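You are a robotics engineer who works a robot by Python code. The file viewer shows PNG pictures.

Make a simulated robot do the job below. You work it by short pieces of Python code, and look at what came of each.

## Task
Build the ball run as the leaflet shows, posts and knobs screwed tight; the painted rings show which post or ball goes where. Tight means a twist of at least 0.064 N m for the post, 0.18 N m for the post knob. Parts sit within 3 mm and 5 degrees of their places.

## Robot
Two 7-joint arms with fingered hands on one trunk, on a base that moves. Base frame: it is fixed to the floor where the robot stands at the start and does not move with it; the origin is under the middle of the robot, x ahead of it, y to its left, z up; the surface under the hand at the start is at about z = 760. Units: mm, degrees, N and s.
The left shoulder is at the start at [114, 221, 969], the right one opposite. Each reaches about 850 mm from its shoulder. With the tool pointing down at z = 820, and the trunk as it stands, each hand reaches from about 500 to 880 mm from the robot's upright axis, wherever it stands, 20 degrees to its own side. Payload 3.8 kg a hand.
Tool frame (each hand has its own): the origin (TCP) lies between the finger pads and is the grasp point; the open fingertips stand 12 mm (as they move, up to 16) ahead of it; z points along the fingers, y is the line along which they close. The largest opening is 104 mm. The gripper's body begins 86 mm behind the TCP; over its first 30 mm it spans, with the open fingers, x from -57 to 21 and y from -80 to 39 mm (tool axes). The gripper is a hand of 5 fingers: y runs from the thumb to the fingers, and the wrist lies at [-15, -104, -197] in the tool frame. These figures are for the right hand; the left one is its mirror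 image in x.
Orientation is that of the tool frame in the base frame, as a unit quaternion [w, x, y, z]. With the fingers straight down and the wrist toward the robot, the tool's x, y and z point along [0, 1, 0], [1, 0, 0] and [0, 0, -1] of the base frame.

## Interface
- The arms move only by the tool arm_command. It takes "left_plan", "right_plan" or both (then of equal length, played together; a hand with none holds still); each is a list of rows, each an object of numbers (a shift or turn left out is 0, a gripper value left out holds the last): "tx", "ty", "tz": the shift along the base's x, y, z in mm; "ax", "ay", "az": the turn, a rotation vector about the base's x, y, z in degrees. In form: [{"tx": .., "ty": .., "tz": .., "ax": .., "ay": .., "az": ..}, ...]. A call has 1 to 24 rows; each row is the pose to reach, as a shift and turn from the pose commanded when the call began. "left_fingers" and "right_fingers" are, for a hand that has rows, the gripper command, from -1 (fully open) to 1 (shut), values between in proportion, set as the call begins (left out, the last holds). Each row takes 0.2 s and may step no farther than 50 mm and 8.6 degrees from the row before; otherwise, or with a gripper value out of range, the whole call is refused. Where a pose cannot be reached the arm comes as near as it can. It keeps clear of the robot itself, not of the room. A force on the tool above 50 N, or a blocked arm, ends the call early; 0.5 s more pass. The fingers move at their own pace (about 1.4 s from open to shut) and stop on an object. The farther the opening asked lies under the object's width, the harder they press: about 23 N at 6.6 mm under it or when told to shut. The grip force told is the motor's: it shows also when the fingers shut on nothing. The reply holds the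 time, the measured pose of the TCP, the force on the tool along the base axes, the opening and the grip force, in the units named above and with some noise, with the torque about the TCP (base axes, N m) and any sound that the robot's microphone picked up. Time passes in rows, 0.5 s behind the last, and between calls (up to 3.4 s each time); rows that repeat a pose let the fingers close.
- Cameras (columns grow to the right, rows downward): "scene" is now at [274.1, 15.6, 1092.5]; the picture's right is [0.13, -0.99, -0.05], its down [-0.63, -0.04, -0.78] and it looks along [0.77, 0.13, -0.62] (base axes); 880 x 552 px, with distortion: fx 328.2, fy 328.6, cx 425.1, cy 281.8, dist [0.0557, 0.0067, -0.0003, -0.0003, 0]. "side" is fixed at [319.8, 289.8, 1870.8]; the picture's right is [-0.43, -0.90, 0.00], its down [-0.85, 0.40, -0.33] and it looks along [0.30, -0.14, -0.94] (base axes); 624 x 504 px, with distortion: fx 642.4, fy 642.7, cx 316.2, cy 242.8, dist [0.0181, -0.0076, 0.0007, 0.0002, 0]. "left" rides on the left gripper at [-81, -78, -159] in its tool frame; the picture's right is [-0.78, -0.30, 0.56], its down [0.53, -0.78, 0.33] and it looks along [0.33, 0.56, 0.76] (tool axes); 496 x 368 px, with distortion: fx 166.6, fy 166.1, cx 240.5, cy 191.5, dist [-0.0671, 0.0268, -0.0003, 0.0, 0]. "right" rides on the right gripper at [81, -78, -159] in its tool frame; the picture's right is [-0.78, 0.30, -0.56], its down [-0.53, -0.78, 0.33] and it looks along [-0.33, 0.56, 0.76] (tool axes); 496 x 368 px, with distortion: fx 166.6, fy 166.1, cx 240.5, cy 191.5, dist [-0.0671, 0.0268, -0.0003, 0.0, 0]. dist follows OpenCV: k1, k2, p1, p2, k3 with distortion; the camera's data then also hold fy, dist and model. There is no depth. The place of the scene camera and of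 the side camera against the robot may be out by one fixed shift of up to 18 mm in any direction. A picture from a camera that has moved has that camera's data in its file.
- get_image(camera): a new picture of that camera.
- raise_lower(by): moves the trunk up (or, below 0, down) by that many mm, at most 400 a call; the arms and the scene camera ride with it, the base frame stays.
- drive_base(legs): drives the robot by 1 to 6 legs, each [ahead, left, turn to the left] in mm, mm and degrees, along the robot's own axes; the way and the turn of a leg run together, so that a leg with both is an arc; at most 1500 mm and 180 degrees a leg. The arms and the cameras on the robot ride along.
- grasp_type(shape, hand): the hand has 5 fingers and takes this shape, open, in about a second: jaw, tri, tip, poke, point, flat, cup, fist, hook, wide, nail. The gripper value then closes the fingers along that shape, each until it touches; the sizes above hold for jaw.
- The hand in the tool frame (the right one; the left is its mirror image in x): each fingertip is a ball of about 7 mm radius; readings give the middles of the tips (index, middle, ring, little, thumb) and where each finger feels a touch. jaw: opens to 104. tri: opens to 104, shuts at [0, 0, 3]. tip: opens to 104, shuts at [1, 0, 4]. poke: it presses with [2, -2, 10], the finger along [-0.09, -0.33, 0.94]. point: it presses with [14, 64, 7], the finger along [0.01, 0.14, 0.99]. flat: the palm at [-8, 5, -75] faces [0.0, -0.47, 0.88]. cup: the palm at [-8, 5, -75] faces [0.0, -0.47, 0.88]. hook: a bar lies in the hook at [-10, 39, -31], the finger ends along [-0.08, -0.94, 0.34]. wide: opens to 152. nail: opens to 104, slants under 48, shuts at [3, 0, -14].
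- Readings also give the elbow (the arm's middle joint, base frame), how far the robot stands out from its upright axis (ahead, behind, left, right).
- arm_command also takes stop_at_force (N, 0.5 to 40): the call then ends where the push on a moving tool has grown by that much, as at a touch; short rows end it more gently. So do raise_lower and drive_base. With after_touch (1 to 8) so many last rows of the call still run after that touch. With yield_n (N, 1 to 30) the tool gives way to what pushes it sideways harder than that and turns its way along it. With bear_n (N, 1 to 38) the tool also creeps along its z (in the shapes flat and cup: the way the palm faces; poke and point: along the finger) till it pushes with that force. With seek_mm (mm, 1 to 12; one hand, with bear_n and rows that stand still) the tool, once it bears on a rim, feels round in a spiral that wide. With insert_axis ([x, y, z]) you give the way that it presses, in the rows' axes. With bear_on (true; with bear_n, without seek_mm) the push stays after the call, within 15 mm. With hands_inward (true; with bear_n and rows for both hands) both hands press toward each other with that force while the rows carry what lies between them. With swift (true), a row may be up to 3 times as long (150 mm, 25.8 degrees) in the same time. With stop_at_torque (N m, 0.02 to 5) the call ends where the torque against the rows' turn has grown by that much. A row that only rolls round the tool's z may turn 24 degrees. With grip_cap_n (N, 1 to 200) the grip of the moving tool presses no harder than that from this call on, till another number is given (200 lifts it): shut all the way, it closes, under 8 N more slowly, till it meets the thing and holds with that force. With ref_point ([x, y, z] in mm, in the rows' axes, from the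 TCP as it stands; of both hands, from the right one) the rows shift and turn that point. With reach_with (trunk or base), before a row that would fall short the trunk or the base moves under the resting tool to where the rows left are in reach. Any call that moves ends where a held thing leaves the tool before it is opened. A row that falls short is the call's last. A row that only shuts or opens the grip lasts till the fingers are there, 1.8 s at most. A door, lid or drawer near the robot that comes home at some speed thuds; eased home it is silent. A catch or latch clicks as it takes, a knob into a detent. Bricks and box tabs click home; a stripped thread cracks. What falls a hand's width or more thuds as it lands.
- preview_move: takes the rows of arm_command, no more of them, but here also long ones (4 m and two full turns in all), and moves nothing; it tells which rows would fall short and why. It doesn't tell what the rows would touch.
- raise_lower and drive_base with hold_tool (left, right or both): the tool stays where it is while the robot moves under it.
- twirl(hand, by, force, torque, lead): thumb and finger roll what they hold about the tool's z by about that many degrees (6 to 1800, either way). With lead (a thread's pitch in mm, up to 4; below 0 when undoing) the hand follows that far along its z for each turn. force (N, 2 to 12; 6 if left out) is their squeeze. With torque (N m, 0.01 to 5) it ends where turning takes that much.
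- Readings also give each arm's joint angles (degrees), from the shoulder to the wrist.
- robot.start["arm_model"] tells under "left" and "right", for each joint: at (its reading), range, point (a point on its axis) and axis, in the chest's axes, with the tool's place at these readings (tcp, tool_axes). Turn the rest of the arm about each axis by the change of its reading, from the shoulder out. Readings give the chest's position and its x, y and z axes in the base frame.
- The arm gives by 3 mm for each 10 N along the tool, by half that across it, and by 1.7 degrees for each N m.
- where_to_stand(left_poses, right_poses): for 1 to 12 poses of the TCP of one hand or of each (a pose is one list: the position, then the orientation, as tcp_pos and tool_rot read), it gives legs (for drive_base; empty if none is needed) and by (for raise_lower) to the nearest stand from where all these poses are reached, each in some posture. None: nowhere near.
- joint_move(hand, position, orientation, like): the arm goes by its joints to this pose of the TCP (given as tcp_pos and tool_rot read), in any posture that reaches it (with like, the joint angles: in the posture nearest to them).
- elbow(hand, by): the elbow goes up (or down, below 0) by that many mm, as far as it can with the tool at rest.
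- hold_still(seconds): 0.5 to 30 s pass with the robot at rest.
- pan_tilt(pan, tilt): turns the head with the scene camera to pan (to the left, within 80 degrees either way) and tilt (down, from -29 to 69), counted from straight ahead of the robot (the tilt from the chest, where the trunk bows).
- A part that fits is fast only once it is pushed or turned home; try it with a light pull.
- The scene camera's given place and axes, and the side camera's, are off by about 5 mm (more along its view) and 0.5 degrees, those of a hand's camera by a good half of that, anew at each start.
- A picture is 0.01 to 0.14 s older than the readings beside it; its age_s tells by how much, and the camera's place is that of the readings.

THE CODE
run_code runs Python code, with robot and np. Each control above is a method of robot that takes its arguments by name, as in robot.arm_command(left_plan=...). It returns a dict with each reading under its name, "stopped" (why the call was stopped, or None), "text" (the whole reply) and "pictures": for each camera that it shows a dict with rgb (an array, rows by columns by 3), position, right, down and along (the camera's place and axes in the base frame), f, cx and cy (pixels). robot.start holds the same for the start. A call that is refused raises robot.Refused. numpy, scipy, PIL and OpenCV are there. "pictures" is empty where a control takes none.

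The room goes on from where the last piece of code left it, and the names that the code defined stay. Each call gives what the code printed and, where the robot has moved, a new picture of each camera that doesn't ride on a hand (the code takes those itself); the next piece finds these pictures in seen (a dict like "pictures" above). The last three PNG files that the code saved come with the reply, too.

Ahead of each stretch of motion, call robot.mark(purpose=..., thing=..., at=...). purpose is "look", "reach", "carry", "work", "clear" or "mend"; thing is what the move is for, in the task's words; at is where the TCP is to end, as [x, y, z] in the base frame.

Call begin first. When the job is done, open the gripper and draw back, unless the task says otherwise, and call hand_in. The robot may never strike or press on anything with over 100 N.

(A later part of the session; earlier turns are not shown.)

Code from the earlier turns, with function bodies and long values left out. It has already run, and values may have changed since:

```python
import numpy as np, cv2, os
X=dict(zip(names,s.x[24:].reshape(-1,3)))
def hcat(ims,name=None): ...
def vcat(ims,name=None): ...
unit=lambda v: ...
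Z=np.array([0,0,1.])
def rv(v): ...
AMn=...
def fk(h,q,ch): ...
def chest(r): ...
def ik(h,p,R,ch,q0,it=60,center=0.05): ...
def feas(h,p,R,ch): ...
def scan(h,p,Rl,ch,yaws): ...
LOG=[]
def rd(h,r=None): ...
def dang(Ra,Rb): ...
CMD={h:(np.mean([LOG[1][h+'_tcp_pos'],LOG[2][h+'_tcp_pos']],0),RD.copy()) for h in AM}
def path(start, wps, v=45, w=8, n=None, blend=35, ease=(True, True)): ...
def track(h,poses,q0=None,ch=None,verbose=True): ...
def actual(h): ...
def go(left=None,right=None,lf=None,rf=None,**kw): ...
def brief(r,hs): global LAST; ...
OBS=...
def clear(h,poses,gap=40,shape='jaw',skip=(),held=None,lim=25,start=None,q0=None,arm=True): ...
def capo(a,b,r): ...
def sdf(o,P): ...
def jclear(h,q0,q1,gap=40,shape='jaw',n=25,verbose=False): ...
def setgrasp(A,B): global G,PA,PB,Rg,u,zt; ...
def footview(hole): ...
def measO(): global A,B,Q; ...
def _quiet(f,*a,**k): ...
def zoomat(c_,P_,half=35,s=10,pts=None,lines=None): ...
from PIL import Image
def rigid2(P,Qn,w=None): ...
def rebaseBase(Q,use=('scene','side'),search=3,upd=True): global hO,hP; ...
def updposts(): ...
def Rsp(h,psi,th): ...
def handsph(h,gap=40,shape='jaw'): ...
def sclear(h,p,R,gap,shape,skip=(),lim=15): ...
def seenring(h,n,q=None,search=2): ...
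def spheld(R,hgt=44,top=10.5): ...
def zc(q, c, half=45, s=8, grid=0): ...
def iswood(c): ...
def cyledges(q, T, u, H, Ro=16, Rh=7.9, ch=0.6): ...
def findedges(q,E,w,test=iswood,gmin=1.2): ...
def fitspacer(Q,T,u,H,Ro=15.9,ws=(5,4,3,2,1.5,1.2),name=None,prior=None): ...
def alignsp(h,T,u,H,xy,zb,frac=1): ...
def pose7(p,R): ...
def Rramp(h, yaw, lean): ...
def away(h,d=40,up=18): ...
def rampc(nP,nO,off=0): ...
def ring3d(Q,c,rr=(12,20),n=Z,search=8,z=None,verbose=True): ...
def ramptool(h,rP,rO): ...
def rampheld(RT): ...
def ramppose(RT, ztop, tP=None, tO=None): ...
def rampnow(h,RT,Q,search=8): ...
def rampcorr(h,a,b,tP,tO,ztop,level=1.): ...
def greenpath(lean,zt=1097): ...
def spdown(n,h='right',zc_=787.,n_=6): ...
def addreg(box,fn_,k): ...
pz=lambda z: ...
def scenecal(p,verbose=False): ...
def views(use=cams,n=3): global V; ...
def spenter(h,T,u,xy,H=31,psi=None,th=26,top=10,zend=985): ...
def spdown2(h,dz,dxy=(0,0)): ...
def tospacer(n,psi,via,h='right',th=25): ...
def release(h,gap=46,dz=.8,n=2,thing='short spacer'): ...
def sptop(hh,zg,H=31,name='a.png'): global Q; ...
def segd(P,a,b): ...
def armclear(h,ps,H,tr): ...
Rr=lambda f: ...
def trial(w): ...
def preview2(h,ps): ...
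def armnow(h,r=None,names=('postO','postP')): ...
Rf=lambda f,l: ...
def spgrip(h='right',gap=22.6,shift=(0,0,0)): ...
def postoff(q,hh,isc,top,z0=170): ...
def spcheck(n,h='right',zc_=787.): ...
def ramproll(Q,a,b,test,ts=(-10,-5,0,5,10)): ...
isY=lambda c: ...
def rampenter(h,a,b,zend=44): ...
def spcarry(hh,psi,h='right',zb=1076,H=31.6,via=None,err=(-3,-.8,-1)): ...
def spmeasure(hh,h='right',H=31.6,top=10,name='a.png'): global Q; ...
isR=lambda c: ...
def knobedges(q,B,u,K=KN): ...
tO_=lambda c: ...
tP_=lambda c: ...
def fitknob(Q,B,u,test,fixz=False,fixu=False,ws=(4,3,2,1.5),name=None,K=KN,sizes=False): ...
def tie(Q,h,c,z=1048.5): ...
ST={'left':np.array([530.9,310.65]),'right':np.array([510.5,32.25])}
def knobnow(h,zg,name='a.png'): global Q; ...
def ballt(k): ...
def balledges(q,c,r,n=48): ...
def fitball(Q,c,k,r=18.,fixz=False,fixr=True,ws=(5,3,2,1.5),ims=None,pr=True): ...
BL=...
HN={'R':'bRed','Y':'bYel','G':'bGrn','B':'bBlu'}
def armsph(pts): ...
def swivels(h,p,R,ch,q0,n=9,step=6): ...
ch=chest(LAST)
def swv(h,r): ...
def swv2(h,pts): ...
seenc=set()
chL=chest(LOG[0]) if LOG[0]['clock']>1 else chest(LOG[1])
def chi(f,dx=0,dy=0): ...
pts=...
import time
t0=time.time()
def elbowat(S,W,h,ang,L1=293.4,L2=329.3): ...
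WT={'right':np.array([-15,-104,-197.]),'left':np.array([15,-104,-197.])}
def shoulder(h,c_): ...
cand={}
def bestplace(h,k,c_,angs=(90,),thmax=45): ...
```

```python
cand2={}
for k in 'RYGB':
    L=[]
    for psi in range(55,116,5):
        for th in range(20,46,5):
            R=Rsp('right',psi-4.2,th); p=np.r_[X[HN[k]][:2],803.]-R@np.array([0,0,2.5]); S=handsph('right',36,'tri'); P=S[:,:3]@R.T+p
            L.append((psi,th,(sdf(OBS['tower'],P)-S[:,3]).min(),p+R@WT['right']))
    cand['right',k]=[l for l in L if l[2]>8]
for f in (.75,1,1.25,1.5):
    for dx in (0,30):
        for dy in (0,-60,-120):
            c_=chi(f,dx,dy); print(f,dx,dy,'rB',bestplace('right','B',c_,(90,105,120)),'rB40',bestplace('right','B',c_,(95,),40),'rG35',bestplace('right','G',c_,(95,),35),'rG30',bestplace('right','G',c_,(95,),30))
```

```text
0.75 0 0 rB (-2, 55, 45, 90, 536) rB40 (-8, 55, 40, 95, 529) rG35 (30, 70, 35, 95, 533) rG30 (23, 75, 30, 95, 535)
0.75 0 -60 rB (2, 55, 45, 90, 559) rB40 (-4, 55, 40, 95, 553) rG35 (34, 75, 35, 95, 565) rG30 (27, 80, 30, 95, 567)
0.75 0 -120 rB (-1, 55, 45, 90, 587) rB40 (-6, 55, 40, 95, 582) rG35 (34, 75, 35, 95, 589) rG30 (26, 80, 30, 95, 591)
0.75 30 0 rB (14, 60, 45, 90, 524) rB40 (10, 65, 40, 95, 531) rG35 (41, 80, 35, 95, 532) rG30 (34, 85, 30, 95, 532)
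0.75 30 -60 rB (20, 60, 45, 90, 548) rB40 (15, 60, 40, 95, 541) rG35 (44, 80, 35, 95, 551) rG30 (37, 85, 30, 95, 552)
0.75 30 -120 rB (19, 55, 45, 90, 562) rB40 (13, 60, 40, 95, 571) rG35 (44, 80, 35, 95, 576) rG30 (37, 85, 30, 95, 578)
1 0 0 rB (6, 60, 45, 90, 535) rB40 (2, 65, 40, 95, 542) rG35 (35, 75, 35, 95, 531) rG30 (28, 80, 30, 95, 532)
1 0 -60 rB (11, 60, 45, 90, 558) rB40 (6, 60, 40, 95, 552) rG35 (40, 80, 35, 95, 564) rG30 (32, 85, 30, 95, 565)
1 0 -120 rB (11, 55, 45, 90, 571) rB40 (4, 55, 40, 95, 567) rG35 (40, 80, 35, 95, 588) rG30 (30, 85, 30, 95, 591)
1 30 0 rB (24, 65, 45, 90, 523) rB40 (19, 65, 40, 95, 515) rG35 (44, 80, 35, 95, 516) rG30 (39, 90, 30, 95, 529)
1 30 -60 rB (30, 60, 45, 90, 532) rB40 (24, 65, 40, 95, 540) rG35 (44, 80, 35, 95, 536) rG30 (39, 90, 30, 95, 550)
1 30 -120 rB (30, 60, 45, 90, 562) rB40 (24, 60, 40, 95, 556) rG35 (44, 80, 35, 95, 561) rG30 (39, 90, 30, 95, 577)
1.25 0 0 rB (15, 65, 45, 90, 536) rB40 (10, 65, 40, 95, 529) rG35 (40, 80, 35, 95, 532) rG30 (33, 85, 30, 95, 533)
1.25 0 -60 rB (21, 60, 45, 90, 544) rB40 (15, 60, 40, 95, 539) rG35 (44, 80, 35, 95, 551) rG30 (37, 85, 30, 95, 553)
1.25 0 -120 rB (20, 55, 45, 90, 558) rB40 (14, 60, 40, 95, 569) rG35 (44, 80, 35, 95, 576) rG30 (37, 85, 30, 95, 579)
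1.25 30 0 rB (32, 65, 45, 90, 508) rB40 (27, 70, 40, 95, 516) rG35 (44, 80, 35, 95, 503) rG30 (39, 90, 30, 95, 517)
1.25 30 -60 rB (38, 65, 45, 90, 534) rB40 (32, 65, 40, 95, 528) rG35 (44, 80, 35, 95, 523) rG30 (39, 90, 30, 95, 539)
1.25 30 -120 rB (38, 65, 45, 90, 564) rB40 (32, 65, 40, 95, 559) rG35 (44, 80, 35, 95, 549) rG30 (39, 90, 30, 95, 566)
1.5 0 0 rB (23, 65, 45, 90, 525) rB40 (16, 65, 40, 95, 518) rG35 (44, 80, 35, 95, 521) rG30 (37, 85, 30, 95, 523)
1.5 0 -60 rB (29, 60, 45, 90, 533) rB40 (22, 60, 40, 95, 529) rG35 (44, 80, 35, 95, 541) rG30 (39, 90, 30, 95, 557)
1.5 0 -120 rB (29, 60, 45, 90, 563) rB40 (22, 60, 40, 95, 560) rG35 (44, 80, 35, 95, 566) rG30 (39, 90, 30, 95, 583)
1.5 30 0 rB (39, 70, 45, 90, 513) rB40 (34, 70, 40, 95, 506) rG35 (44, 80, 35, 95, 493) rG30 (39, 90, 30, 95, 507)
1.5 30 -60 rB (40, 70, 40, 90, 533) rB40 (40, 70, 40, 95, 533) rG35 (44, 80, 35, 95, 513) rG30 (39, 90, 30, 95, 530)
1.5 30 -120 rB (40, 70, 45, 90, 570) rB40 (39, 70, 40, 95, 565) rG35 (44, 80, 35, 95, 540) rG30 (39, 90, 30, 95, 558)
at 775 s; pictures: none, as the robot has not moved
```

```python
for n in ('blue','green','yellow','red','postO','postP','s1P','s1O','s2P','s2O','s3P','s3O','s4P','s4O','tray'): OBS.pop(n,None)
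def armtr(h,tr,names=('tower','kO','kP','table','leaflet')):
    o={}
    for i,t_ in enumerate(tr):
        P,rr=armsph(t_[3])
        for n in names:
            d=(sdf(OBS[n],P)-rr); j=d.argmin()
            if d[j]<o.get(n,(1e9,))[0]: o[n]=(round(float(d[j])),i,int(j))
    print('  arm',{n:v for n,v in o.items() if v[0]<120},'swivel',[swv2(h,t_[3])[0] for t_ in tr[::3]],'elbow end',tr[-1][3][3].round(),'margin',min(np.min(np.minimum(t_[0]-AMn[h]['rg'][:,0],AMn[h]['rg'][:,1]-t_[0])) for t_ in tr).round())
pl,Rl=CMD['left']; pr_,Rr=CMD['right']
for yaw,th in ((-55,0),(-45,0),(-55,-10),(-45,8)):
    RB=Rsp('left',yaw,th)
    ps=path(CMD['left'],[(pl+[0,0,36],Rl),(np.array([430,300,1100.]),Rsp('left',-64,0)),(np.array([385,130,950.]),RB),(np.array([420,-50,870.]),RB),(BL['B']+[0,0,55],RB),(BL['B']+[0,0,4.5],RB)])
    print(yaw,th,len(ps)); tr=clear('left',ps,52,'tri',skip=('ballB',),lim=40,arm=True); armtr('left',tr); preview2('left',ps[1::2]+[ps[-1]])
```

```text
-55 0 17
clear left {'btray': (4.7, 16, 0), 'tower': (7.3, 11, 15), 'kP': (7.6, 0, 22), 'ballR': (11.2, 16, 0), 'table': (15.4, 16, 0), 'ballY': (19.3, 16, 22)} nS 32 ('ikerr 0.0', [77, -4, -92, 87, 43, -59, 44])
  arm {'tower': (37, 16, 0), 'kO': (48, 14, 0), 'kP': (50, 14, 14)} swivel [69, 75, 80, 78, 76, 75] elbow end [ 385.  325. 1014.] margin 3.0
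PREVIEW ['every row is in reach']
-45 0 17
clear left {'tower': (4.2, 11, 15), 'btray': (4.7, 16, 0), 'kP': (7.6, 0, 22), 'table': (15.4, 16, 0), 'ballR': (16.1, 16, 0), 'ballY': (24.8, 16, 22)} nS 32 ('ikerr 0.3', [79, -5, -95, 88, 39, -64, 58])
  arm {'tower': (38, 13, 14), 'kO': (63, 14, 0), 'kP': (47, 13, 14)} swivel [69, 75, 81, 80, 78, 77] elbow end [ 386.  315. 1021.] margin 1.0
PREVIEW ['every row is in reach']
-55 -10 17
clear left {'btray': (3.3, 16, 0), 'kP': (7.6, 0, 22), 'ballR': (8.7, 16, 1), 'tower': (11.2, 0, 0), 'table': (14.0, 16, 0), 'ballY': (19.0, 16, 22)} nS 32 ('ikerr 3.1', [80, -8, -96, 87, 37, -65, 48])
  arm {'tower': (37, 13, 14), 'kO': (76, 14, 0), 'kP': (44, 13, 14)} swivel [69, 75, 81, 81, 80, 79] elbow end [ 385.  304. 1027.] margin 1.0
PREVIEW ['every row is in reach']
-45 8 17
clear left {'tower': (-3.4, 12, 15), 'btray': (5.2, 16, 4), 'kP': (7.6, 0, 22), 'table': (14.2, 16, 4), 'ballR': (15.7, 16, 0), 'ballY': (24.5, 16, 23)} nS 32 ('ikerr 0.0', [76, -2, -92, 89, 42, -58, 56])
  arm {'tower': (34, 15, 0), 'kO': (44, 14, 0), 'kP': (54, 14, 14)} swivel [69, 75, 80, 78, 75, 73] elbow end [ 384.  335. 1008.] margin 2.0
PREVIEW ['every row is in reach']
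at 775 s; pictures: scene, side
```

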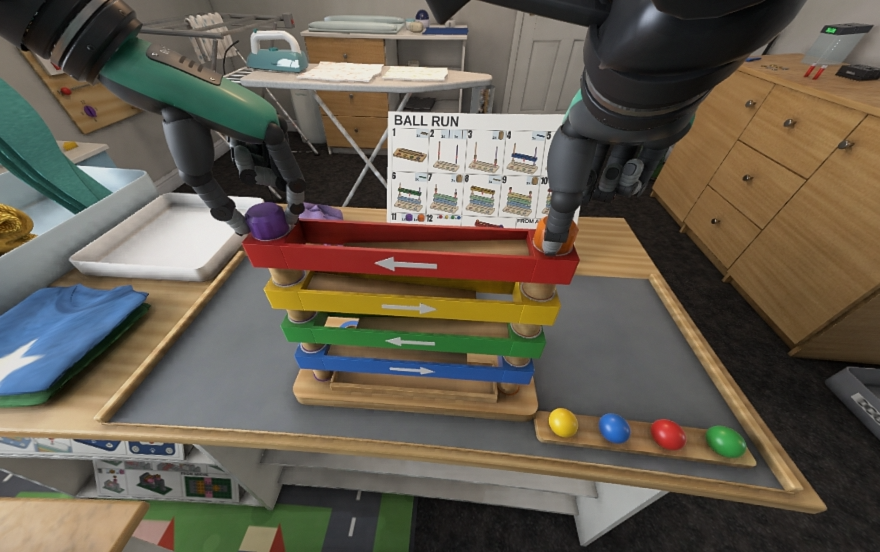

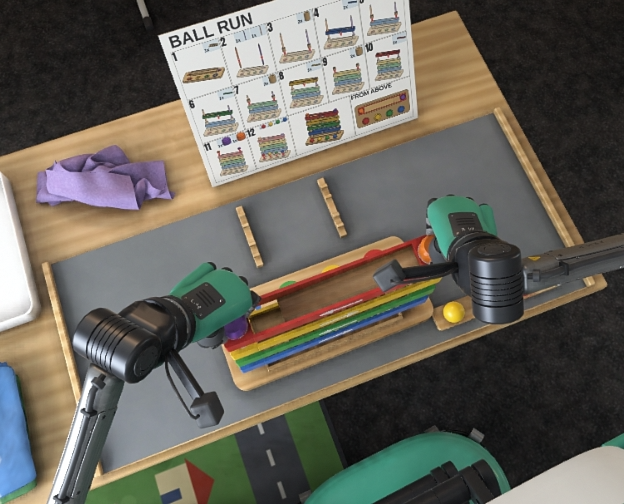

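```python
RB=Rsp('left',-56,-3); RGp=Rsp('right',45,8)
def gp(k,R,up=0,zt=3.5): return BL[k]-R@np.array([0,-.5,zt])+[0,0,up]
stg=(np.array([384,150,890.]),Rsp('left',-70,-6))
psL=path(CMD['left'],[(pl+[0,0,36],Rl,1.6),(np.array([425,310,1098.]),Rsp('left',-72,0)),(np.array([388,235,985.]),Rsp('left',-72,-4)),stg],v=42)
psL2=path(stg,[(np.array([392,-55,850.]),Rsp('left',-62,-6)),(gp('B',RB,38),RB)],v=42)
print(len(psL),len(psL2)); tr=clear('left',psL+psL2+[(gp('B',RB),RB)],52,'tri',skip=('ballB',),lim=45,arm=True); armtr('left',tr); preview2('left',psL+psL2)
print([round(t_[0][3]) for t_ in tr])
print('open',sclear('left',*stg,104,'tri',lim=60))
psR=path(CMD['right'],[(pr_+[0,0,36],Rr,1.6),(np.array([495,-75,1085.]),Rsp('right',0,2)),(np.array([448,-205,930.]),Rsp('right',36,8)),(gp('G',RGp,48),RGp)],v=42)
print(len(psR)); tr=clear('right',psR+[(gp('G',RGp),RGp)],52,'tri',skip=('ballG',),lim=45,arm=True); armtr('right',tr); preview2('right',psR)
print('open',sclear('right',*psR[-1],104,'tri',lim=60))
```

```text
12 9
clear left {'btray': (3.3, 21, 0), 'kP': (7.5, 0, 22), 'tower': (8.3, 0, 0), 'ballR': (9.3, 21, 1), 'table': (14.0, 21, 0), 'ballY': (19.0, 21, 22)} nS 32 ('ikerr 6.2', [72, -5, -89, 87, 38, -63, 40])
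  arm {'tower': (43, 20, 0), 'kO': (55, 20, 0), 'kP': (66, 19, 14)} swivel [69, 72, 80, 80, 76, 71, 69, 68] elbow end [374. 320. 994.] margin 1.0
PREVIEW ['left hand would fall short: row 9 (row 9: joint 4 at its end (1 is at the shoulder); short by 30.0 mm and 1.0 degrees; another posture of the arm reaches the last pose; with reach_with the robot looks for a place from which the rows are in reach)']
[106, 106, 114, 122, 129, 135, 140, 143, 143, 143, 143, 142, 140, 135, 130, 124, 117, 110, 101, 94, 90, 87]
open {'tower': (48.2, 15)}
13
clear right {'btray': (3.3, 13, 4), 'kO': (7.5, 0, 22), 'tower': (9.2, 0, 4), 'ballR': (11.8, 13, 0), 'table': (13.2, 13, 4), 'rail': (23.9, 13, 22)} nS 32 ('ikerr 0.0', [98, 100, -111, 110, 118, -46, -51])
  arm {} swivel [98, 89, 82, 88, 96] elbow end [  93. -363. 1109.] margin 10.0
PREVIEW ['every row is in reach']
open {'ballR': (34.5, 0), 'ballG': (50.4, 4), 'rail': (52.8, 22), 'btray': (53.4, 0)}
at 775 s; pictures: scene, side
```

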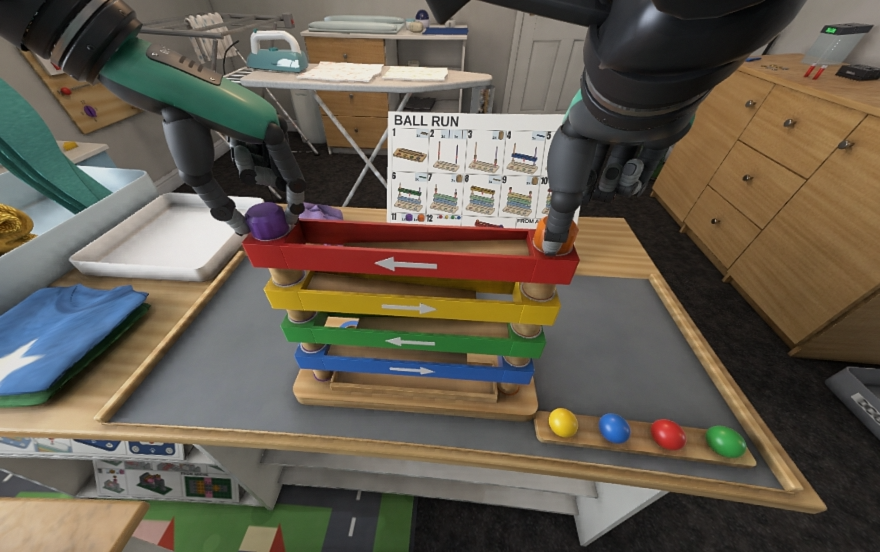

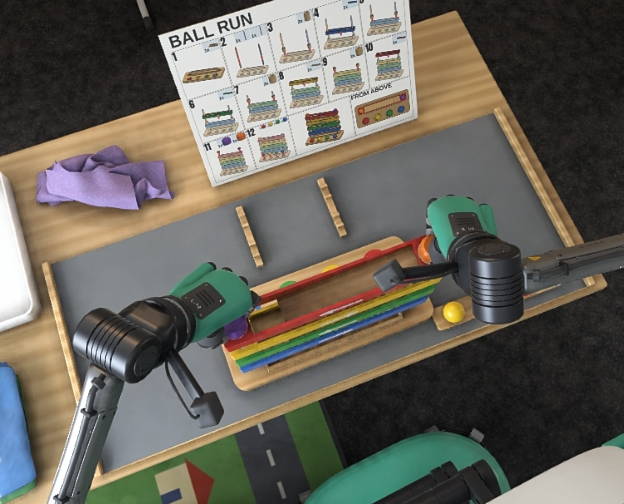

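```python
stg=(np.array([402,140,885.]),Rsp('left',-80,-2))
psL=path(CMD['left'],[(pl+[0,0,36],Rl,1.6),(np.array([436,305,1098.]),Rsp('left',-82,0)),(np.array([414,235,985.]),Rsp('left',-84,0)),stg],v=42)
psL2=path(stg,[(np.array([398,-50,850.]),Rsp('left',-66,-5)),(gp('B',RB,38),RB)],v=42)
print(len(psL),len(psL2)); tr=clear('left',psL+psL2+[(gp('B',RB),RB)],52,'tri',skip=('ballB',),lim=45,arm=True); armtr('left',tr); preview2('left',psL+psL2)
print([round(t_[0][3]) for t_ in tr])
print([sclear('left',*a,52,'tri',lim=200).get('tower') for a in psL+psL2])
print('open',sclear('left',*stg,104,'tri',lim=60))
```

```text
12 8
clear left {'btray': (3.3, 20, 0), 'kP': (7.5, 0, 22), 'tower': (8.2, 0, 0), 'ballR': (9.3, 20, 1), 'table': (14.0, 20, 0), 'ballY': (19.0, 20, 22)} nS 32 ('ikerr 0.0', [70, -5, -87, 87, 36, -65, 38])
  arm {'tower': (44, 19, 0), 'kO': (56, 19, 0), 'kP': (73, 18, 14)} swivel [69, 70, 76, 76, 73, 68, 65] elbow end [369. 320. 984.] margin 10.0
PREVIEW ['every row is in reach']
[106, 106, 112, 118, 123, 127, 130, 133, 134, 134, 133, 132, 131, 128, 123, 118, 111, 102, 94, 90, 87]
[(17.3, 0), (37.3, 0), (38.7, 4), (52.7, 4), (53.7, 4), (44.1, 14), (26.1, 14), (23.9, 15), (25.5, 15), (27.0, 15), (28.3, 15), (28.9, 15), (27.4, 15), (24.8, 15), (22.4, 15), (37.1, 20), (50.5, 21), (48.2, 21), (47.7, 29), (40.7, 29)]
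open {'tower': (28.9, 15)}
at 775 s; pictures: scene, side
```

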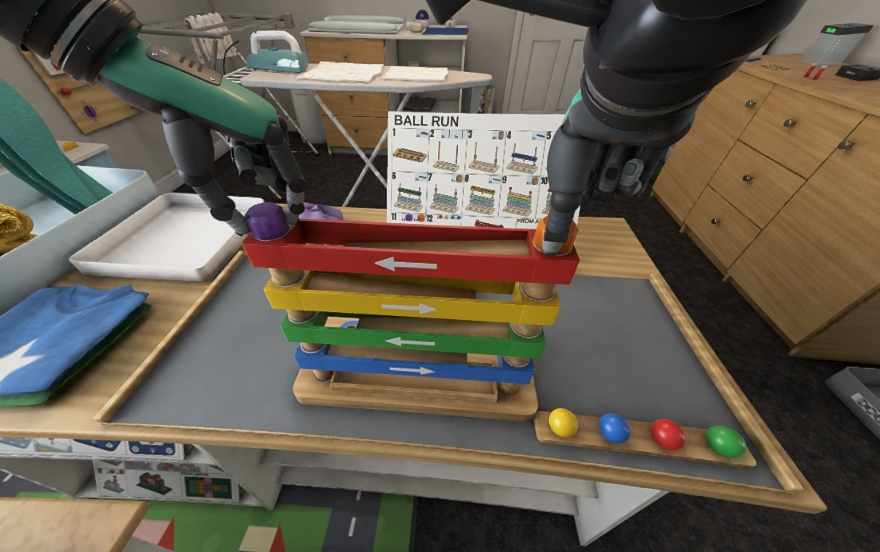

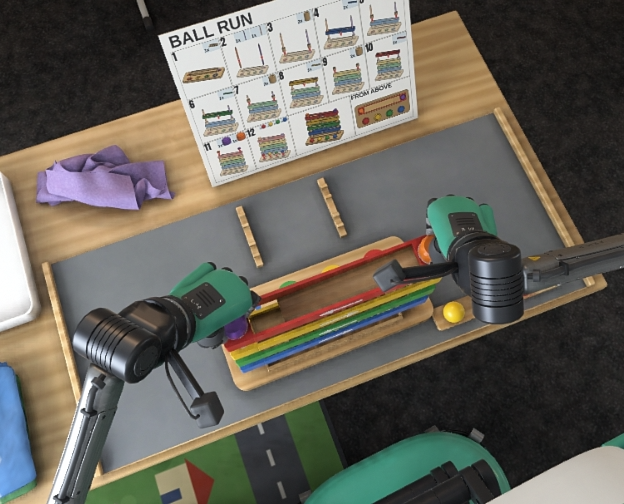

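```python
robot.mark(purpose='clear',thing='post knobs',at=[float(v) for v in CMD['right'][0]])
r=go(left=[CMD['left']]*2,right=[CMD['right']]*2,lf=52,rf=52)
if r['left_finger_gap']>42 and r['right_finger_gap']>42:
    robot.mark(purpose='reach',thing='green ball',at=[float(v) for v in psR[-1][0]])
    r=go(left=psL,right=psR)
    print(swv('left',r),swv('right',r),r['left_elbow'],r['right_elbow'])
```

```text
t 777.3  
  left [ 529.4  310.1 1063.5] err [ 0.16  0.03 -0.81] [ 0.   0.1 -0.4] F [-0.1, -0.3, -0.4] [-0.08, 0.15, -0.19] M [0.01, -0.03, 0.01] gap 52.8 grip 0.0 q [88, 58, -53, 107, 106, -83, -21] touch 
  right [ 509.    31.6 1065.6] err [-0.7 -0.9  0.8] [0.2 0.1 0. ] F [0.7, 0.4, -0.4] [0.26, -0.25, 0.2] M [-0.01, -0.02, 0.03] gap 51.3 grip 0.0 q [122, 45, -86, 124, 77, -104, 97] touch 
t 780.4  
  left [403.3 140.9 885.4] err [1.3 0.9 0.4] [ 0.1  0.3 -0.2] F [0.3, 0.4, 0.2]  M [0.01, -0.02, -0.02] gap 52.2 grip 0.1 q [73, 46, -72, 132, 72, -64, 2] touch 
  right [ 441.6 -226.   839.7] err [1.3  0.29 0.03] [ 0.2 -0.   0.1] F [-0.5, -0.3, -0.2]  M [0.04, -0.02, 0.01] gap 51.4 grip 0.1 q [102, 104, -106, 114, 116, -53, -46] touch 
(74, 269) (96, 242) [328.6, 570.5, 1028.6] [82.1, -350.0, 1110.9]
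at 780 s; pictures: scene, side
```

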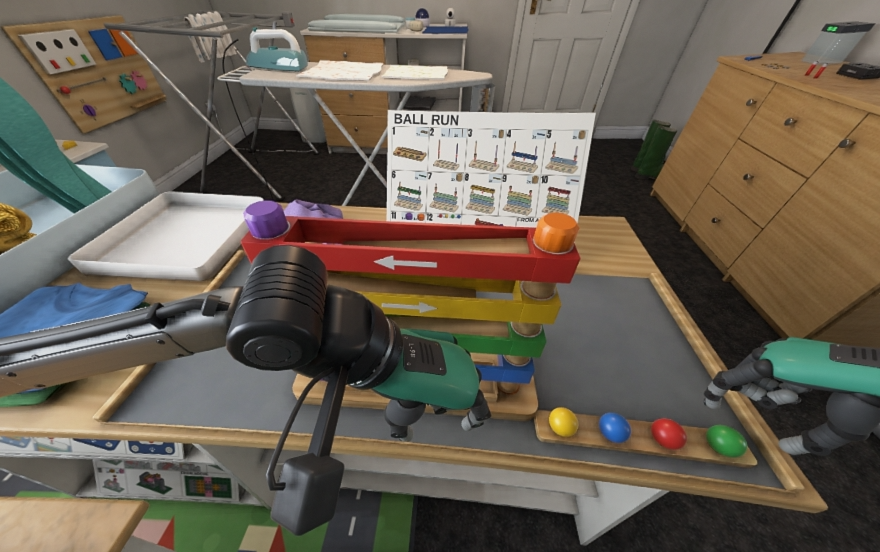

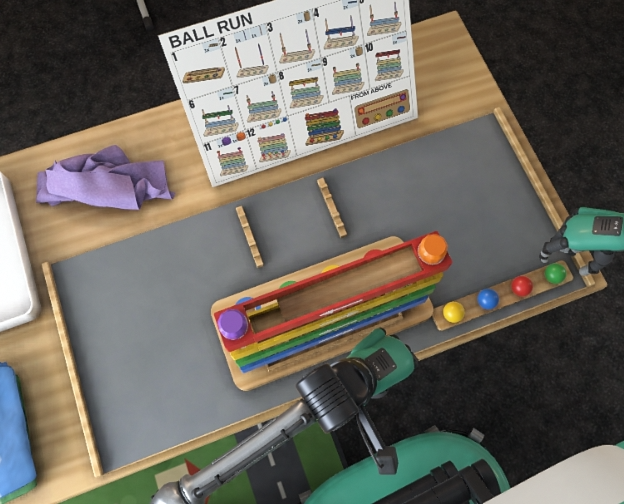

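```python
r=robot.grasp_type(shape='tri',hand='right'); r=robot.grasp_type(shape='tri',hand='left'); brief(r,['left','right'])
Q=views(('scene','side','left','right'),n=4)
ims=[]
for k in 'GRBY':
    c1,_=fitball({c:Q[c] for c in ('scene','side')},BL[k],k,r=17.85)
    h='right' if k in 'GR' else 'left'
    c2,_=fitball({h:Q[h]},BL[k],k,r=17.85,fixz=True)
    c3,_=fitball({c:Q[c] for c in ('scene','side',h)},BL[k],k,r=17.85,ims=ims if k in 'GB' else None)
    print()
vcat([hcat(ims[:3]),hcat(ims[3:])]).save('a.png')
for h,t_ in (('left',tP_),('right',tO_)):
    fitknob({c:Q[c] for c in ('scene','side')},np.r_[ST[h],1048.3],Z,t_,fixu=True)
print(actual('right')[0],CMD['right'][0],actual('left')[0],CMD['left'][0])
hcat([Image.fromarray(Q[c]['rgb'].astype(np.uint8)).resize((744,552),Image.LANCZOS) for c in ('left','right')]).save('c.png')
```

```text
t 782.6  
  left [403.4 141.  885.4] err [1.4 1.  0.4] [ 0.1  0.3 -0.2] F [-0.8, 0.6, -0.8]  M [0.0, 0.0, 0.0] gap 93.3 grip 0.0 q [73, 46, -72, 132, 72, -64, 2] touch 
  right [ 441.6 -225.9  840. ] err [1.3  0.39 0.33] [ 0.  -0.1  0.1] F [0.2, -0.4, -1.3]  M [0.03, 0.01, 0.01] gap 97.4 grip 0.1 q [102, 104, -106, 114, 116, -53, -46] touch 
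G {'scene': (37, 0.12), 'side': (18, 0.1)} c [ 439.32 -225.14  789.34] r 17.80
G {'right': (33, 0.14)} c [ 437.41 -225.69  788.2 ] r 17.75
G {'scene': (31, 0.18), 'side': (18, 0.14), 'right': (13, 0.22)} c [ 439.47 -225.79  788.23] r 17.85

R {'scene': (27, 0.13), 'side': (13, 0.12)} c [ 444.63 -160.4   789.52] r 17.77
R {'right': (34, 0.09)} c [ 443.13 -160.45  788.2 ] r 17.88
R {'scene': (25, 0.14), 'side': (15, 0.13), 'right': (10, 0.18)} c [ 444.77 -160.7   788.18] r 17.80

B {'scene': (31, 0.07), 'side': (21, 0.05)} c [449.83 -96.16 789.2 ] r 17.78
B {'left': (10, 0.04)} c [449.43 -96.84 788.2 ] r 17.86
B {'scene': (29, 0.08), 'side': (25, 0.05), 'left': (3, 0.08)} c [449.9  -96.31 788.79] r 17.77

Y {'scene': (43, 0.13), 'side': (32, 0.09)} c [454.85 -31.63 789.97] r 17.83
Y {'left': (12, 0.08)} c [455.07 -33.43 788.2 ] r 17.78
Y {'scene': (41, 0.12), 'side': (33, 0.1), 'left': (9, 0.02)} c [454.91 -31.71 789.72] r 17.83

  n {'scene': (50, 0.17), 'side': (34, 0.19)} dr,dH [0.07 0.  ] bottom [ 530.1   310.52 1047.95] lean [0. 0.]
  n {'scene': (50, 0.23), 'side': (26, 0.2)} dr,dH [0.19 0.  ] bottom [ 509.01   33.28 1047.63] lean [0. 0.]
[ 439.44 -225.68  840.37] [ 440.3  -226.29  839.67] [402.45 141.2  884.53] [402. 140. 885.]
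at 795 s; pictures: scene, side, a.png, c.png
```

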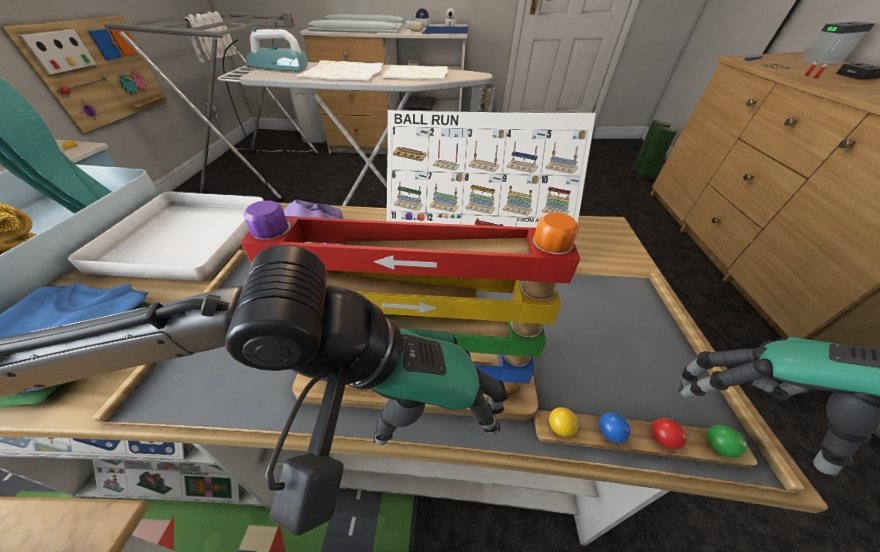

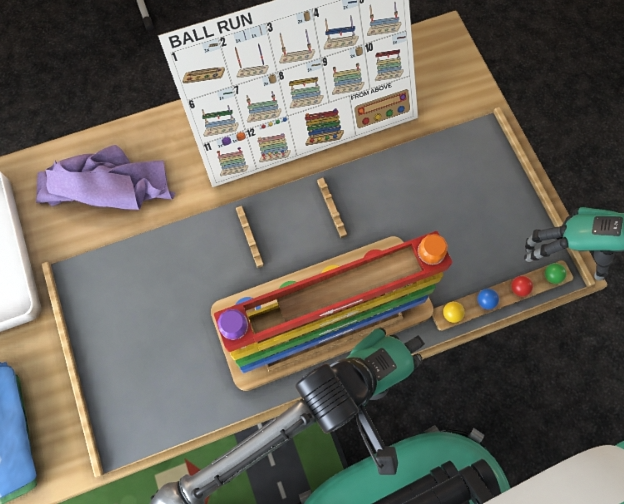

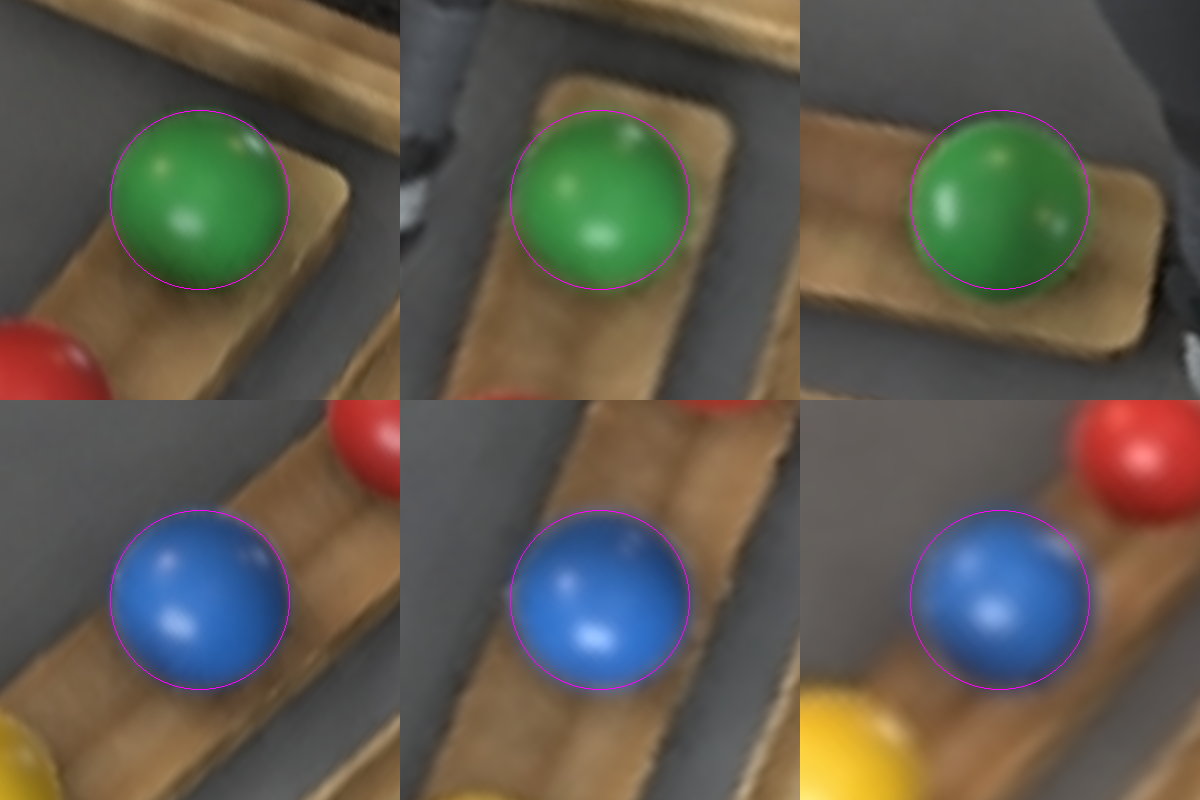

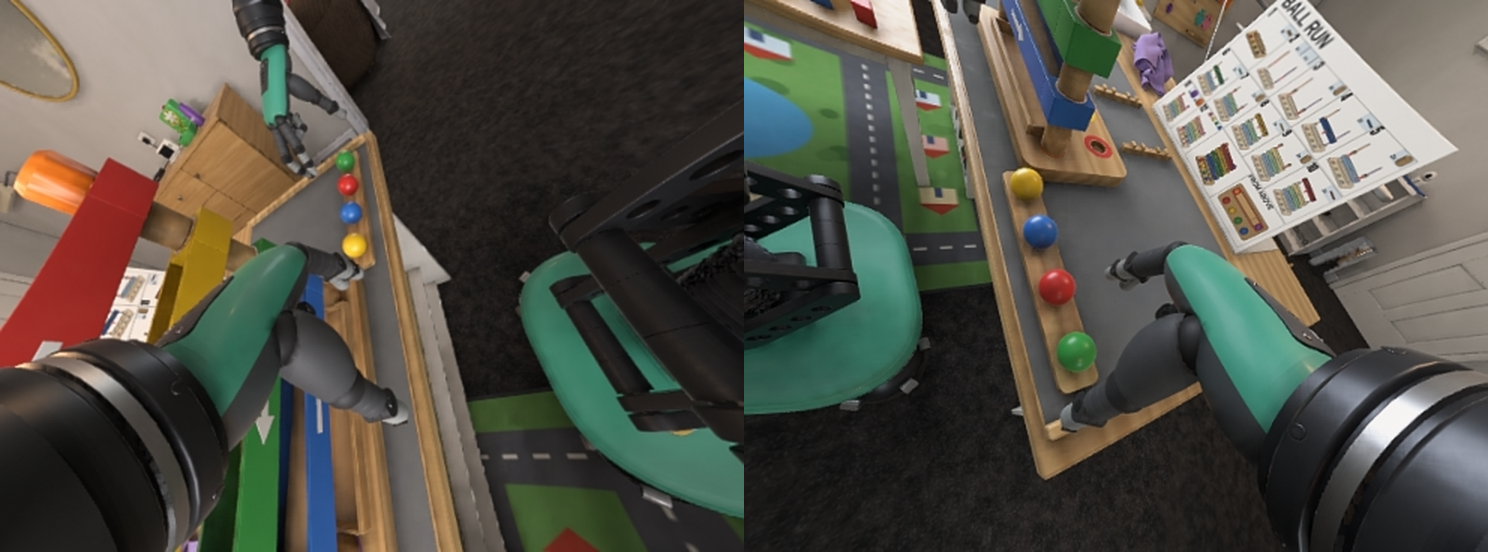

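```python
print(LAST['right_fingertips'],LAST['left_fingertips'])
BL['G']=np.array([439.4,-225.6,788.6]); BL['R']=np.array([444.7,-160.7,788.6]); BL['B']=np.array([449.9,-96.5,788.6]); BL['Y']=np.array([455.0,-32.1,788.6])
tgt=CMD['right'][0]+[-1.4,.2,-48.2]
robot.mark(purpose='reach',thing='green ball',at=[float(v) for v in tgt])
ps=[(CMD['right'][0]+(tgt-CMD['right'][0])*f,RGp) for f in (.18,.48,.76,.93,1)]
r=go(right=ps,rf=48)
def ballin(h,k,c0=None,use=None,name='a.png',fixz=None):
    global Q
    use=use or (h,)
    Q=views(use,n=3); pa,Ra=actual(h); ims=[]
    c0=pa+Ra@np.array([0,-.5,3.5]) if c0 is None else c0
    c,_=fitball(Q,c0,k,r=17.85,ims=ims,fixz=(len(use)==1 and fixz is not False))
    print('  in tool',(Ra.T@(c-pa)).round(2),'actual',pa.round(1)); 
    if ims: hcat(ims).save(name)
    return c
ballin('right','G',BL['G']); ballin('right','G',BL['G'],('scene','side','right')); print(r['right_fingertips'])
```

```text
[[9.2, 58.0, 3.0], [-8.4, 60.0, 3.4], [-25.0, -7.1, -55.4], [-35.9, -7.7, -62.3], [0.8, -59.4, 1.8]] [[-7.6, 58.2, 3.1], [9.2, 51.7, 4.4], [24.2, -7.2, -56.0], [37.5, -8.8, -61.9], [0.1, -59.4, 1.5]]
t 797.0  
  right [ 437.5 -226.6  792.8] err [-1.4  -0.51  1.33] [ 0.1 -0.1 -0.2] F [1.0, 0.4, 0.4]  M [0.04, -0.02, 0.03] gap 49.7 grip 0.0 q [98, 101, -112, 111, 118, -46, -51] touch 
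G {'right': (33, 0.12)} c [ 437.73 -225.35  788.6 ] r 17.60
  in tool [ 0.17 -0.85  2.9 ] actual [ 438.7 -225.2  791.4]
G {'scene': (22, 0.4), 'side': (18, 0.2), 'right': (34, 0.31)} c [ 438.67 -225.6   788.14] r 17.79
  in tool [-0.72 -0.35  3.25] actual [ 438.7 -225.2  791.5]
[[8.9, 31.5, 3.7], [-9.3, 33.0, 2.8], [-25.0, -7.1, -55.4], [-35.9, -7.7, -62.3], [0.6, -30.5, 2.9]]
at 806 s; pictures: scene, side, a.png
```

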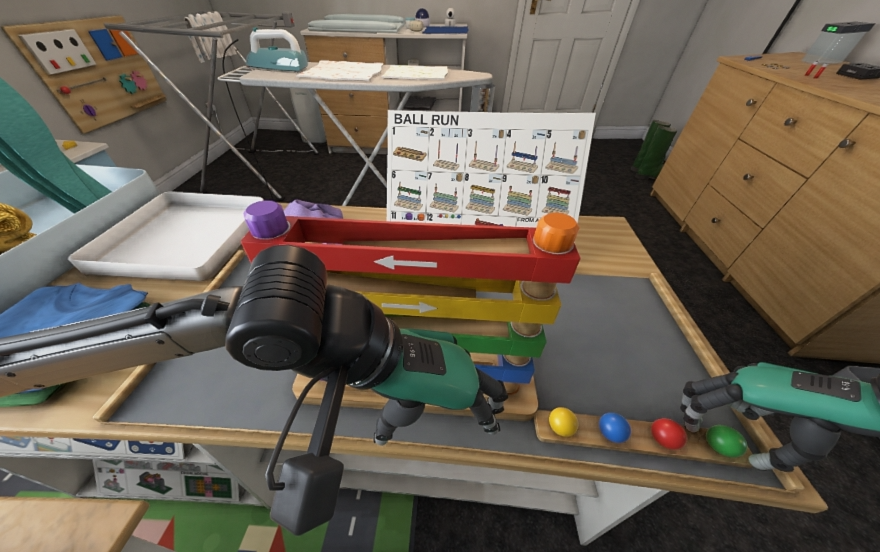

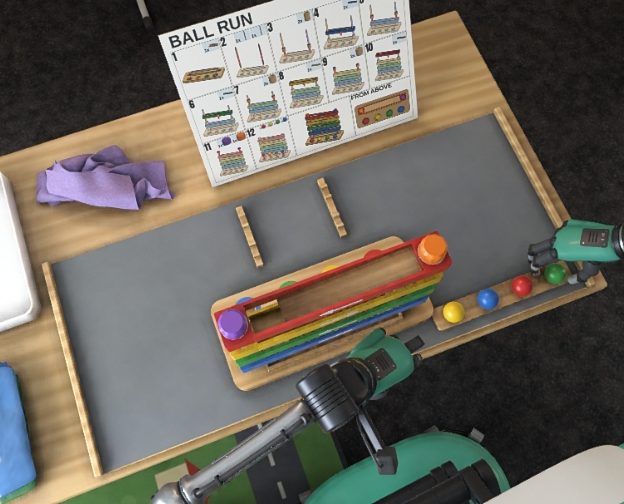

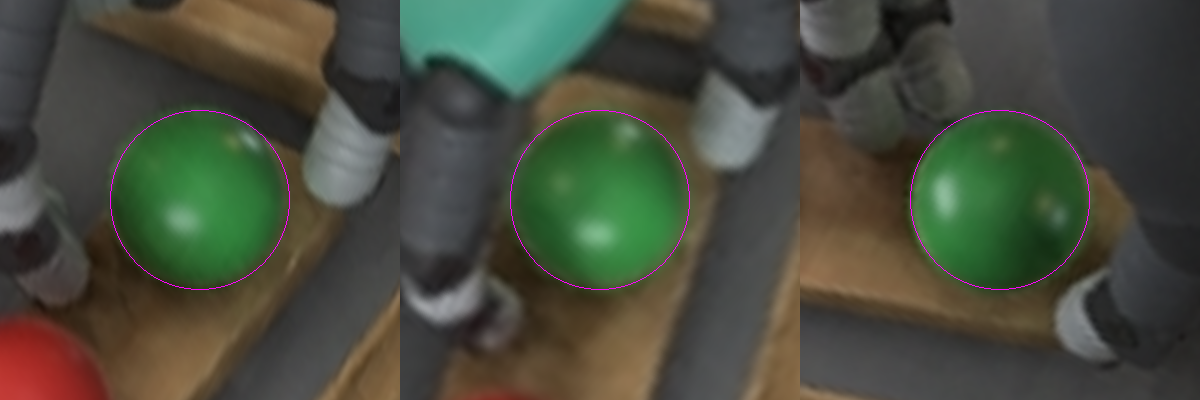

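```python
r=go(right=[CMD['right']]*4,rf=0,grip_cap_n=7)
print(r['right_fingertips'])
```

```text
t 810.1  
  right [ 437.5 -226.5  790.9] err [-1.4  -0.41 -0.57] [ 0.  -0.1 -0. ] F [-0.9, 0.5, -0.4] [0.02, 0.04, 0.06] M [0.01, 0.02, 0.04] gap 28.8 grip 5.9 q [98, 101, -112, 111, 118, -46, -51] touch [[5.5, 14.4, 3.3], [-7.2, 15.8, 3.4], None, None, [0.3, -19.3, 2.3]]
[[9.2, 20.3, 4.5], [-9.1, 19.9, 3.5], [-24.8, -7.2, -62.2], [-36.1, -7.4, -66.9], [0.0, -24.6, 3.0]]
at 811 s; pictures: scene, side
```

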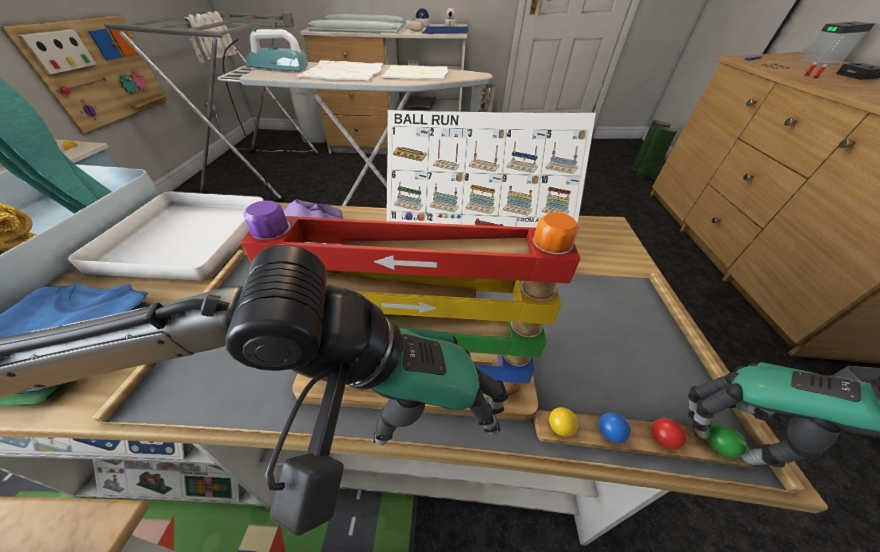

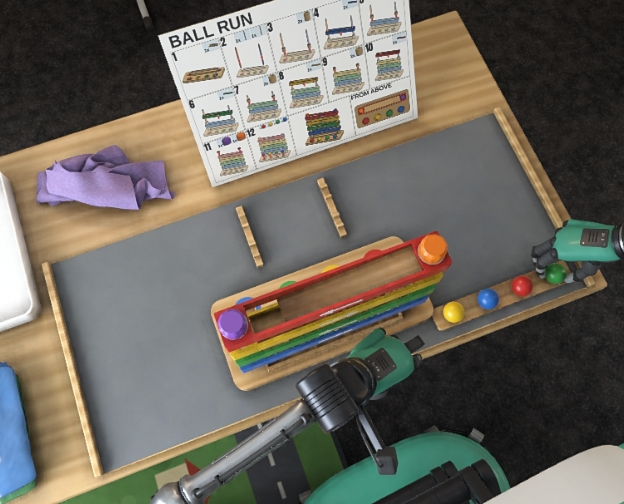

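```python
PB=np.array([0,-1.6,3.3]); HELD=np.array([[0,-1.6,3.3,18.]])
OBS.pop('ballG')
stR=(np.array([570,-165,860.]),Rsp('right',58,20))
p0=CMD['right'][0]
psR=path(CMD['right'],[(p0+[0,0,40],RGp,2.2),stR],v=36)
psL2=path(CMD['left'],[(np.array([398,-50,850.]),Rsp('left',-66,-5)),(gp('B',RB,38),RB)],v=40)
print(len(psR),len(psL2))
trR=clear('right',psR,36,'tri',held=HELD,lim=45); armtr('right',trR); preview2('right',psR)
trL=clear('left',psL2,60,'tri',lim=45); armtr('left',trL); preview2('left',psL2)
def mutual(A,B,gl=50,gr=50):
    n=max(len(A),len(B)); A=A+[A[-1]]*(n-len(A)); B=B+[B[-1]]*(n-len(B)); SL=handsph('left',gl,'tri'); SR=handsph('right',gr,'tri'); o=[]
    for a,b in zip(A,B):
        PL=SL[:,:3]@a[1].T+a[0]; PR_=SR[:,:3]@b[1].T+b[0]; o.append(round(float((np.linalg.norm(PL[:,None]-PR_[None],axis=2)-SL[:,3][:,None]-SR[:,3][None]).min())))
    return o
print(mutual(psL2,psR))
# later legs, low trunk
cL=chi(1)
def seat(k,R,up=0): return np.r_[X[HN[k]][:2],800.7+up]-R@PB
for psi,th in ((78,35),(74,35),(80,32),(72,38)):
    RG_=Rsp('right',psi-4.2,th)
    ps=path(stR,[(np.array([592,-20,842.]),RG_),(seat('G',RG_,26),RG_),(seat('G',RG_,2),RG_)],v=36)
    q0=track('right',[stR]*3,q0=trR[-1][0],ch=cL,verbose=False)[-1][0]
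    tr=track('right',ps,q0=q0,ch=cL,verbose=False); print(psi,th,len(ps),'ik',round(max(t_[1] for t_ in tr),1),tr[-1][0].round(),min(sclear('right',*a,40,'tri',lim=300)['tower'] for a in ps),sclear('right',*ps[-1],46,'tri',lim=40)); armtr('right',tr)
```

```text
9 9
clear right {'btray': (-3.8, 0, 32), 'table': (6.9, 0, 32), 'ballR': (15.6, 0, 0), 'rail': (30.5, 0, 22)} nS 33 ('ikerr 0.0', [96, 66, -98, 76, 133, -70, -53])
  arm {} swivel [101, 98, 98] elbow end [ 262. -326. 1105.] margin 31.0
PREVIEW ['every row is in reach']
clear left {'ballB': (22.0, 7, 4), 'tower': (22.5, 3, 15), 'ballR': (25.5, 8, 0), 'ballY': (32.9, 8, 22), 'btray': (41.7, 8, 0)} nS 32 ('ikerr 0.0', [73, -5, -83, 90, 39, -69, 37])
  arm {'tower': (44, 8, 0), 'kO': (56, 8, 0), 'kP': (74, 7, 14)} swivel [72, 68, 65] elbow end [377. 319. 997.] margin 13.0
PREVIEW ['every row is in reach']
[261, 226, 191, 155, 127, 109, 90, 75, 68]
78 35 13 ik 0.0 [104.  22. -81.  71. 127. -73. -19.] (43.1, 22) {'base': (1.8, 4), 'rack2': (16.1, 14), 'table': (23.9, 4)}
  arm {'tower': (33, 12, 6), 'kO': (87, 10, 6), 'table': (104, 12, 14)} swivel [84, 86, 84, 83, 81] elbow end [ 456. -152.  940.] margin 28.0
74 35 13 ik 0.0 [105.  25. -82.  75. 125. -69. -15.] (37.8, 30) {'base': (1.8, 4), 'rack2': (17.0, 14), 'table': (23.9, 4), 'tower': (37.8, 30)}
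  arm {'tower': (35, 12, 6), 'kO': (87, 10, 5), 'table': (104, 12, 14)} swivel [84, 86, 85, 83, 81] elbow end [ 452. -164.  940.] margin 28.0
80 32 13 ik 0.0 [105.  22. -82.  71. 125. -73. -21.] (36.9, 30) {'base': (2.2, 4), 'rack2': (19.5, 14), 'table': (24.2, 4), 'tower': (36.9, 30)}
  arm {'tower': (30, 12, 6), 'kO': (81, 10, 6), 'table': (108, 12, 14)} swivel [84, 85, 85, 83, 81] elbow end [ 456. -151.  944.] margin 28.0
72 38 13 ik 0.0 [104.  25. -81.  74. 127. -69. -14.] (40.6, 22) {'base': (1.5, 4), 'rack2': (14.7, 14), 'table': (23.6, 4), 'tower': (39.6, 22)}
  arm {'tower': (38, 12, 6), 'kO': (94, 10, 5), 'table': (100, 12, 14)} swivel [84, 86, 85, 83, 81] elbow end [ 451. -166.  936.] margin 26.0
at 813 s; pictures: scene, side
```

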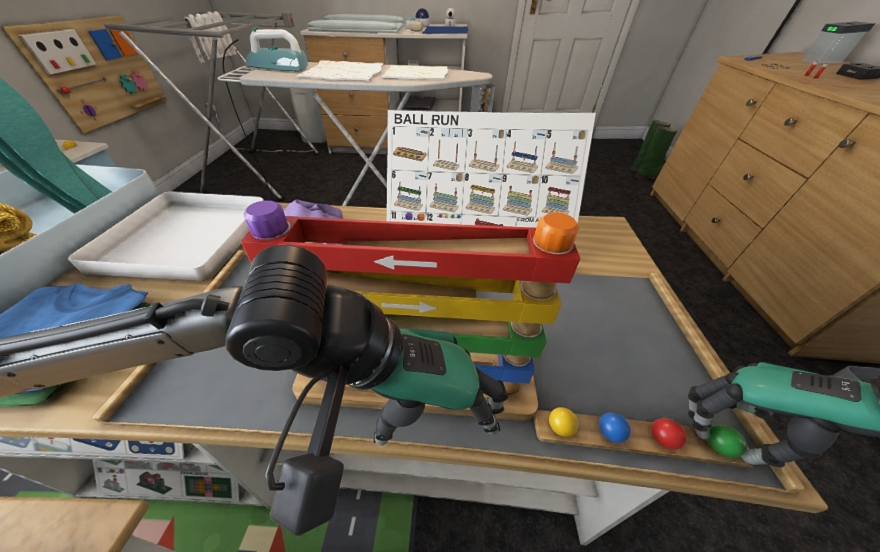

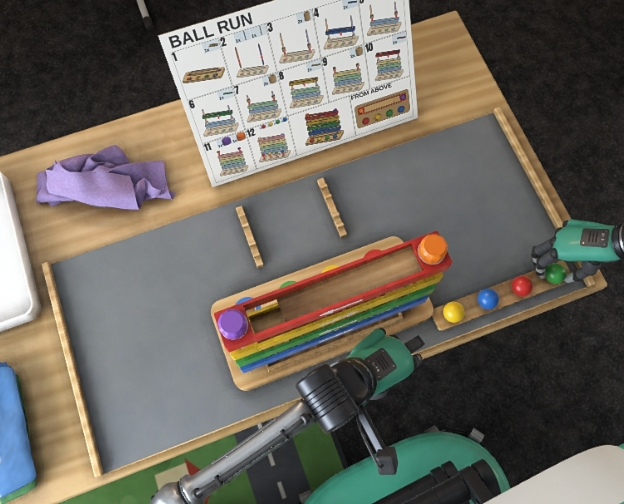

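```python
robot.mark(purpose='carry',thing='green ball',at=[float(v) for v in stR[0]])
r=go(left=psL2,right=psR,lf=48)
print(swv('left',r),swv('right',r),r['left_elbow'],r['right_elbow'],r['right_fingertips'])
cB=ballin('left','B',BL['B'],name='a.png'); ballin('left','B',BL['B'],('scene','side'),name='b.png'); print(rd('left')[0],CMD['left'][0])
ballin('right','G',None,('scene','side','right'),name='c.png')
```

```text
t 817.1  
  left [451.9 -97.5 830.2] err [ 1.87 -0.48  0.1 ] [ 0.3  0.1 -0.4] F [0.5, 0.5, 0.4]  M [0.01, -0.01, -0.01] gap 48.5 grip 0.0 q [77, -4, -87, 90, 42, -66, 40] touch 
  right [ 569.1 -166.8  859.8] err [-0.9 -1.8 -0.2] [-0.3 -0.2 -0. ] F [0.0, -0.1, -0.6]  M [0.03, 0.01, -0.03] gap 28.6 grip 7.5 q [104, 66, -110, 77, 138, -67, -55] touch [[6.8, 15.4, 4.2], [-7.7, 14.8, 4.0], None, None, [0.4, -19.3, 3.3]]
(70, 197) (103, 169) [391.3, 332.0, 1010.0] [270.2, -317.4, 1125.7] [[9.2, 20.3, 4.5], [-9.1, 19.9, 3.5], [-25.1, -3.9, -66.0], [-36.8, -4.9, -70.2], [0.0, -24.6, 3.0]]
B {'left': (24, 0.07)} c [450.11 -98.26 788.6 ] r 17.72
  in tool [-3.9   0.4  39.46] actual [451.5 -97.  828.2]
B {'scene': (26, 0.09), 'side': (0, 0.0)} c [449.73 -95.96 789.15] r 17.85
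  in tool [-2.92 -1.73 38.99] actual [451.5 -97.  828.2]
[451.9 -97.5 830.2] [450.03 -97.02 830.1 ]
G {'scene': (0, 0.0), 'side': (18, 0.14), 'right': (35, 0.17)} c [ 568.41 -165.79  854.82] r 17.87
  in tool [-1.28  0.15  5.11] actual [ 568.8 -166.2  860.1]
at 817 s; pictures: scene, side, a.png, b.png, c.png
```

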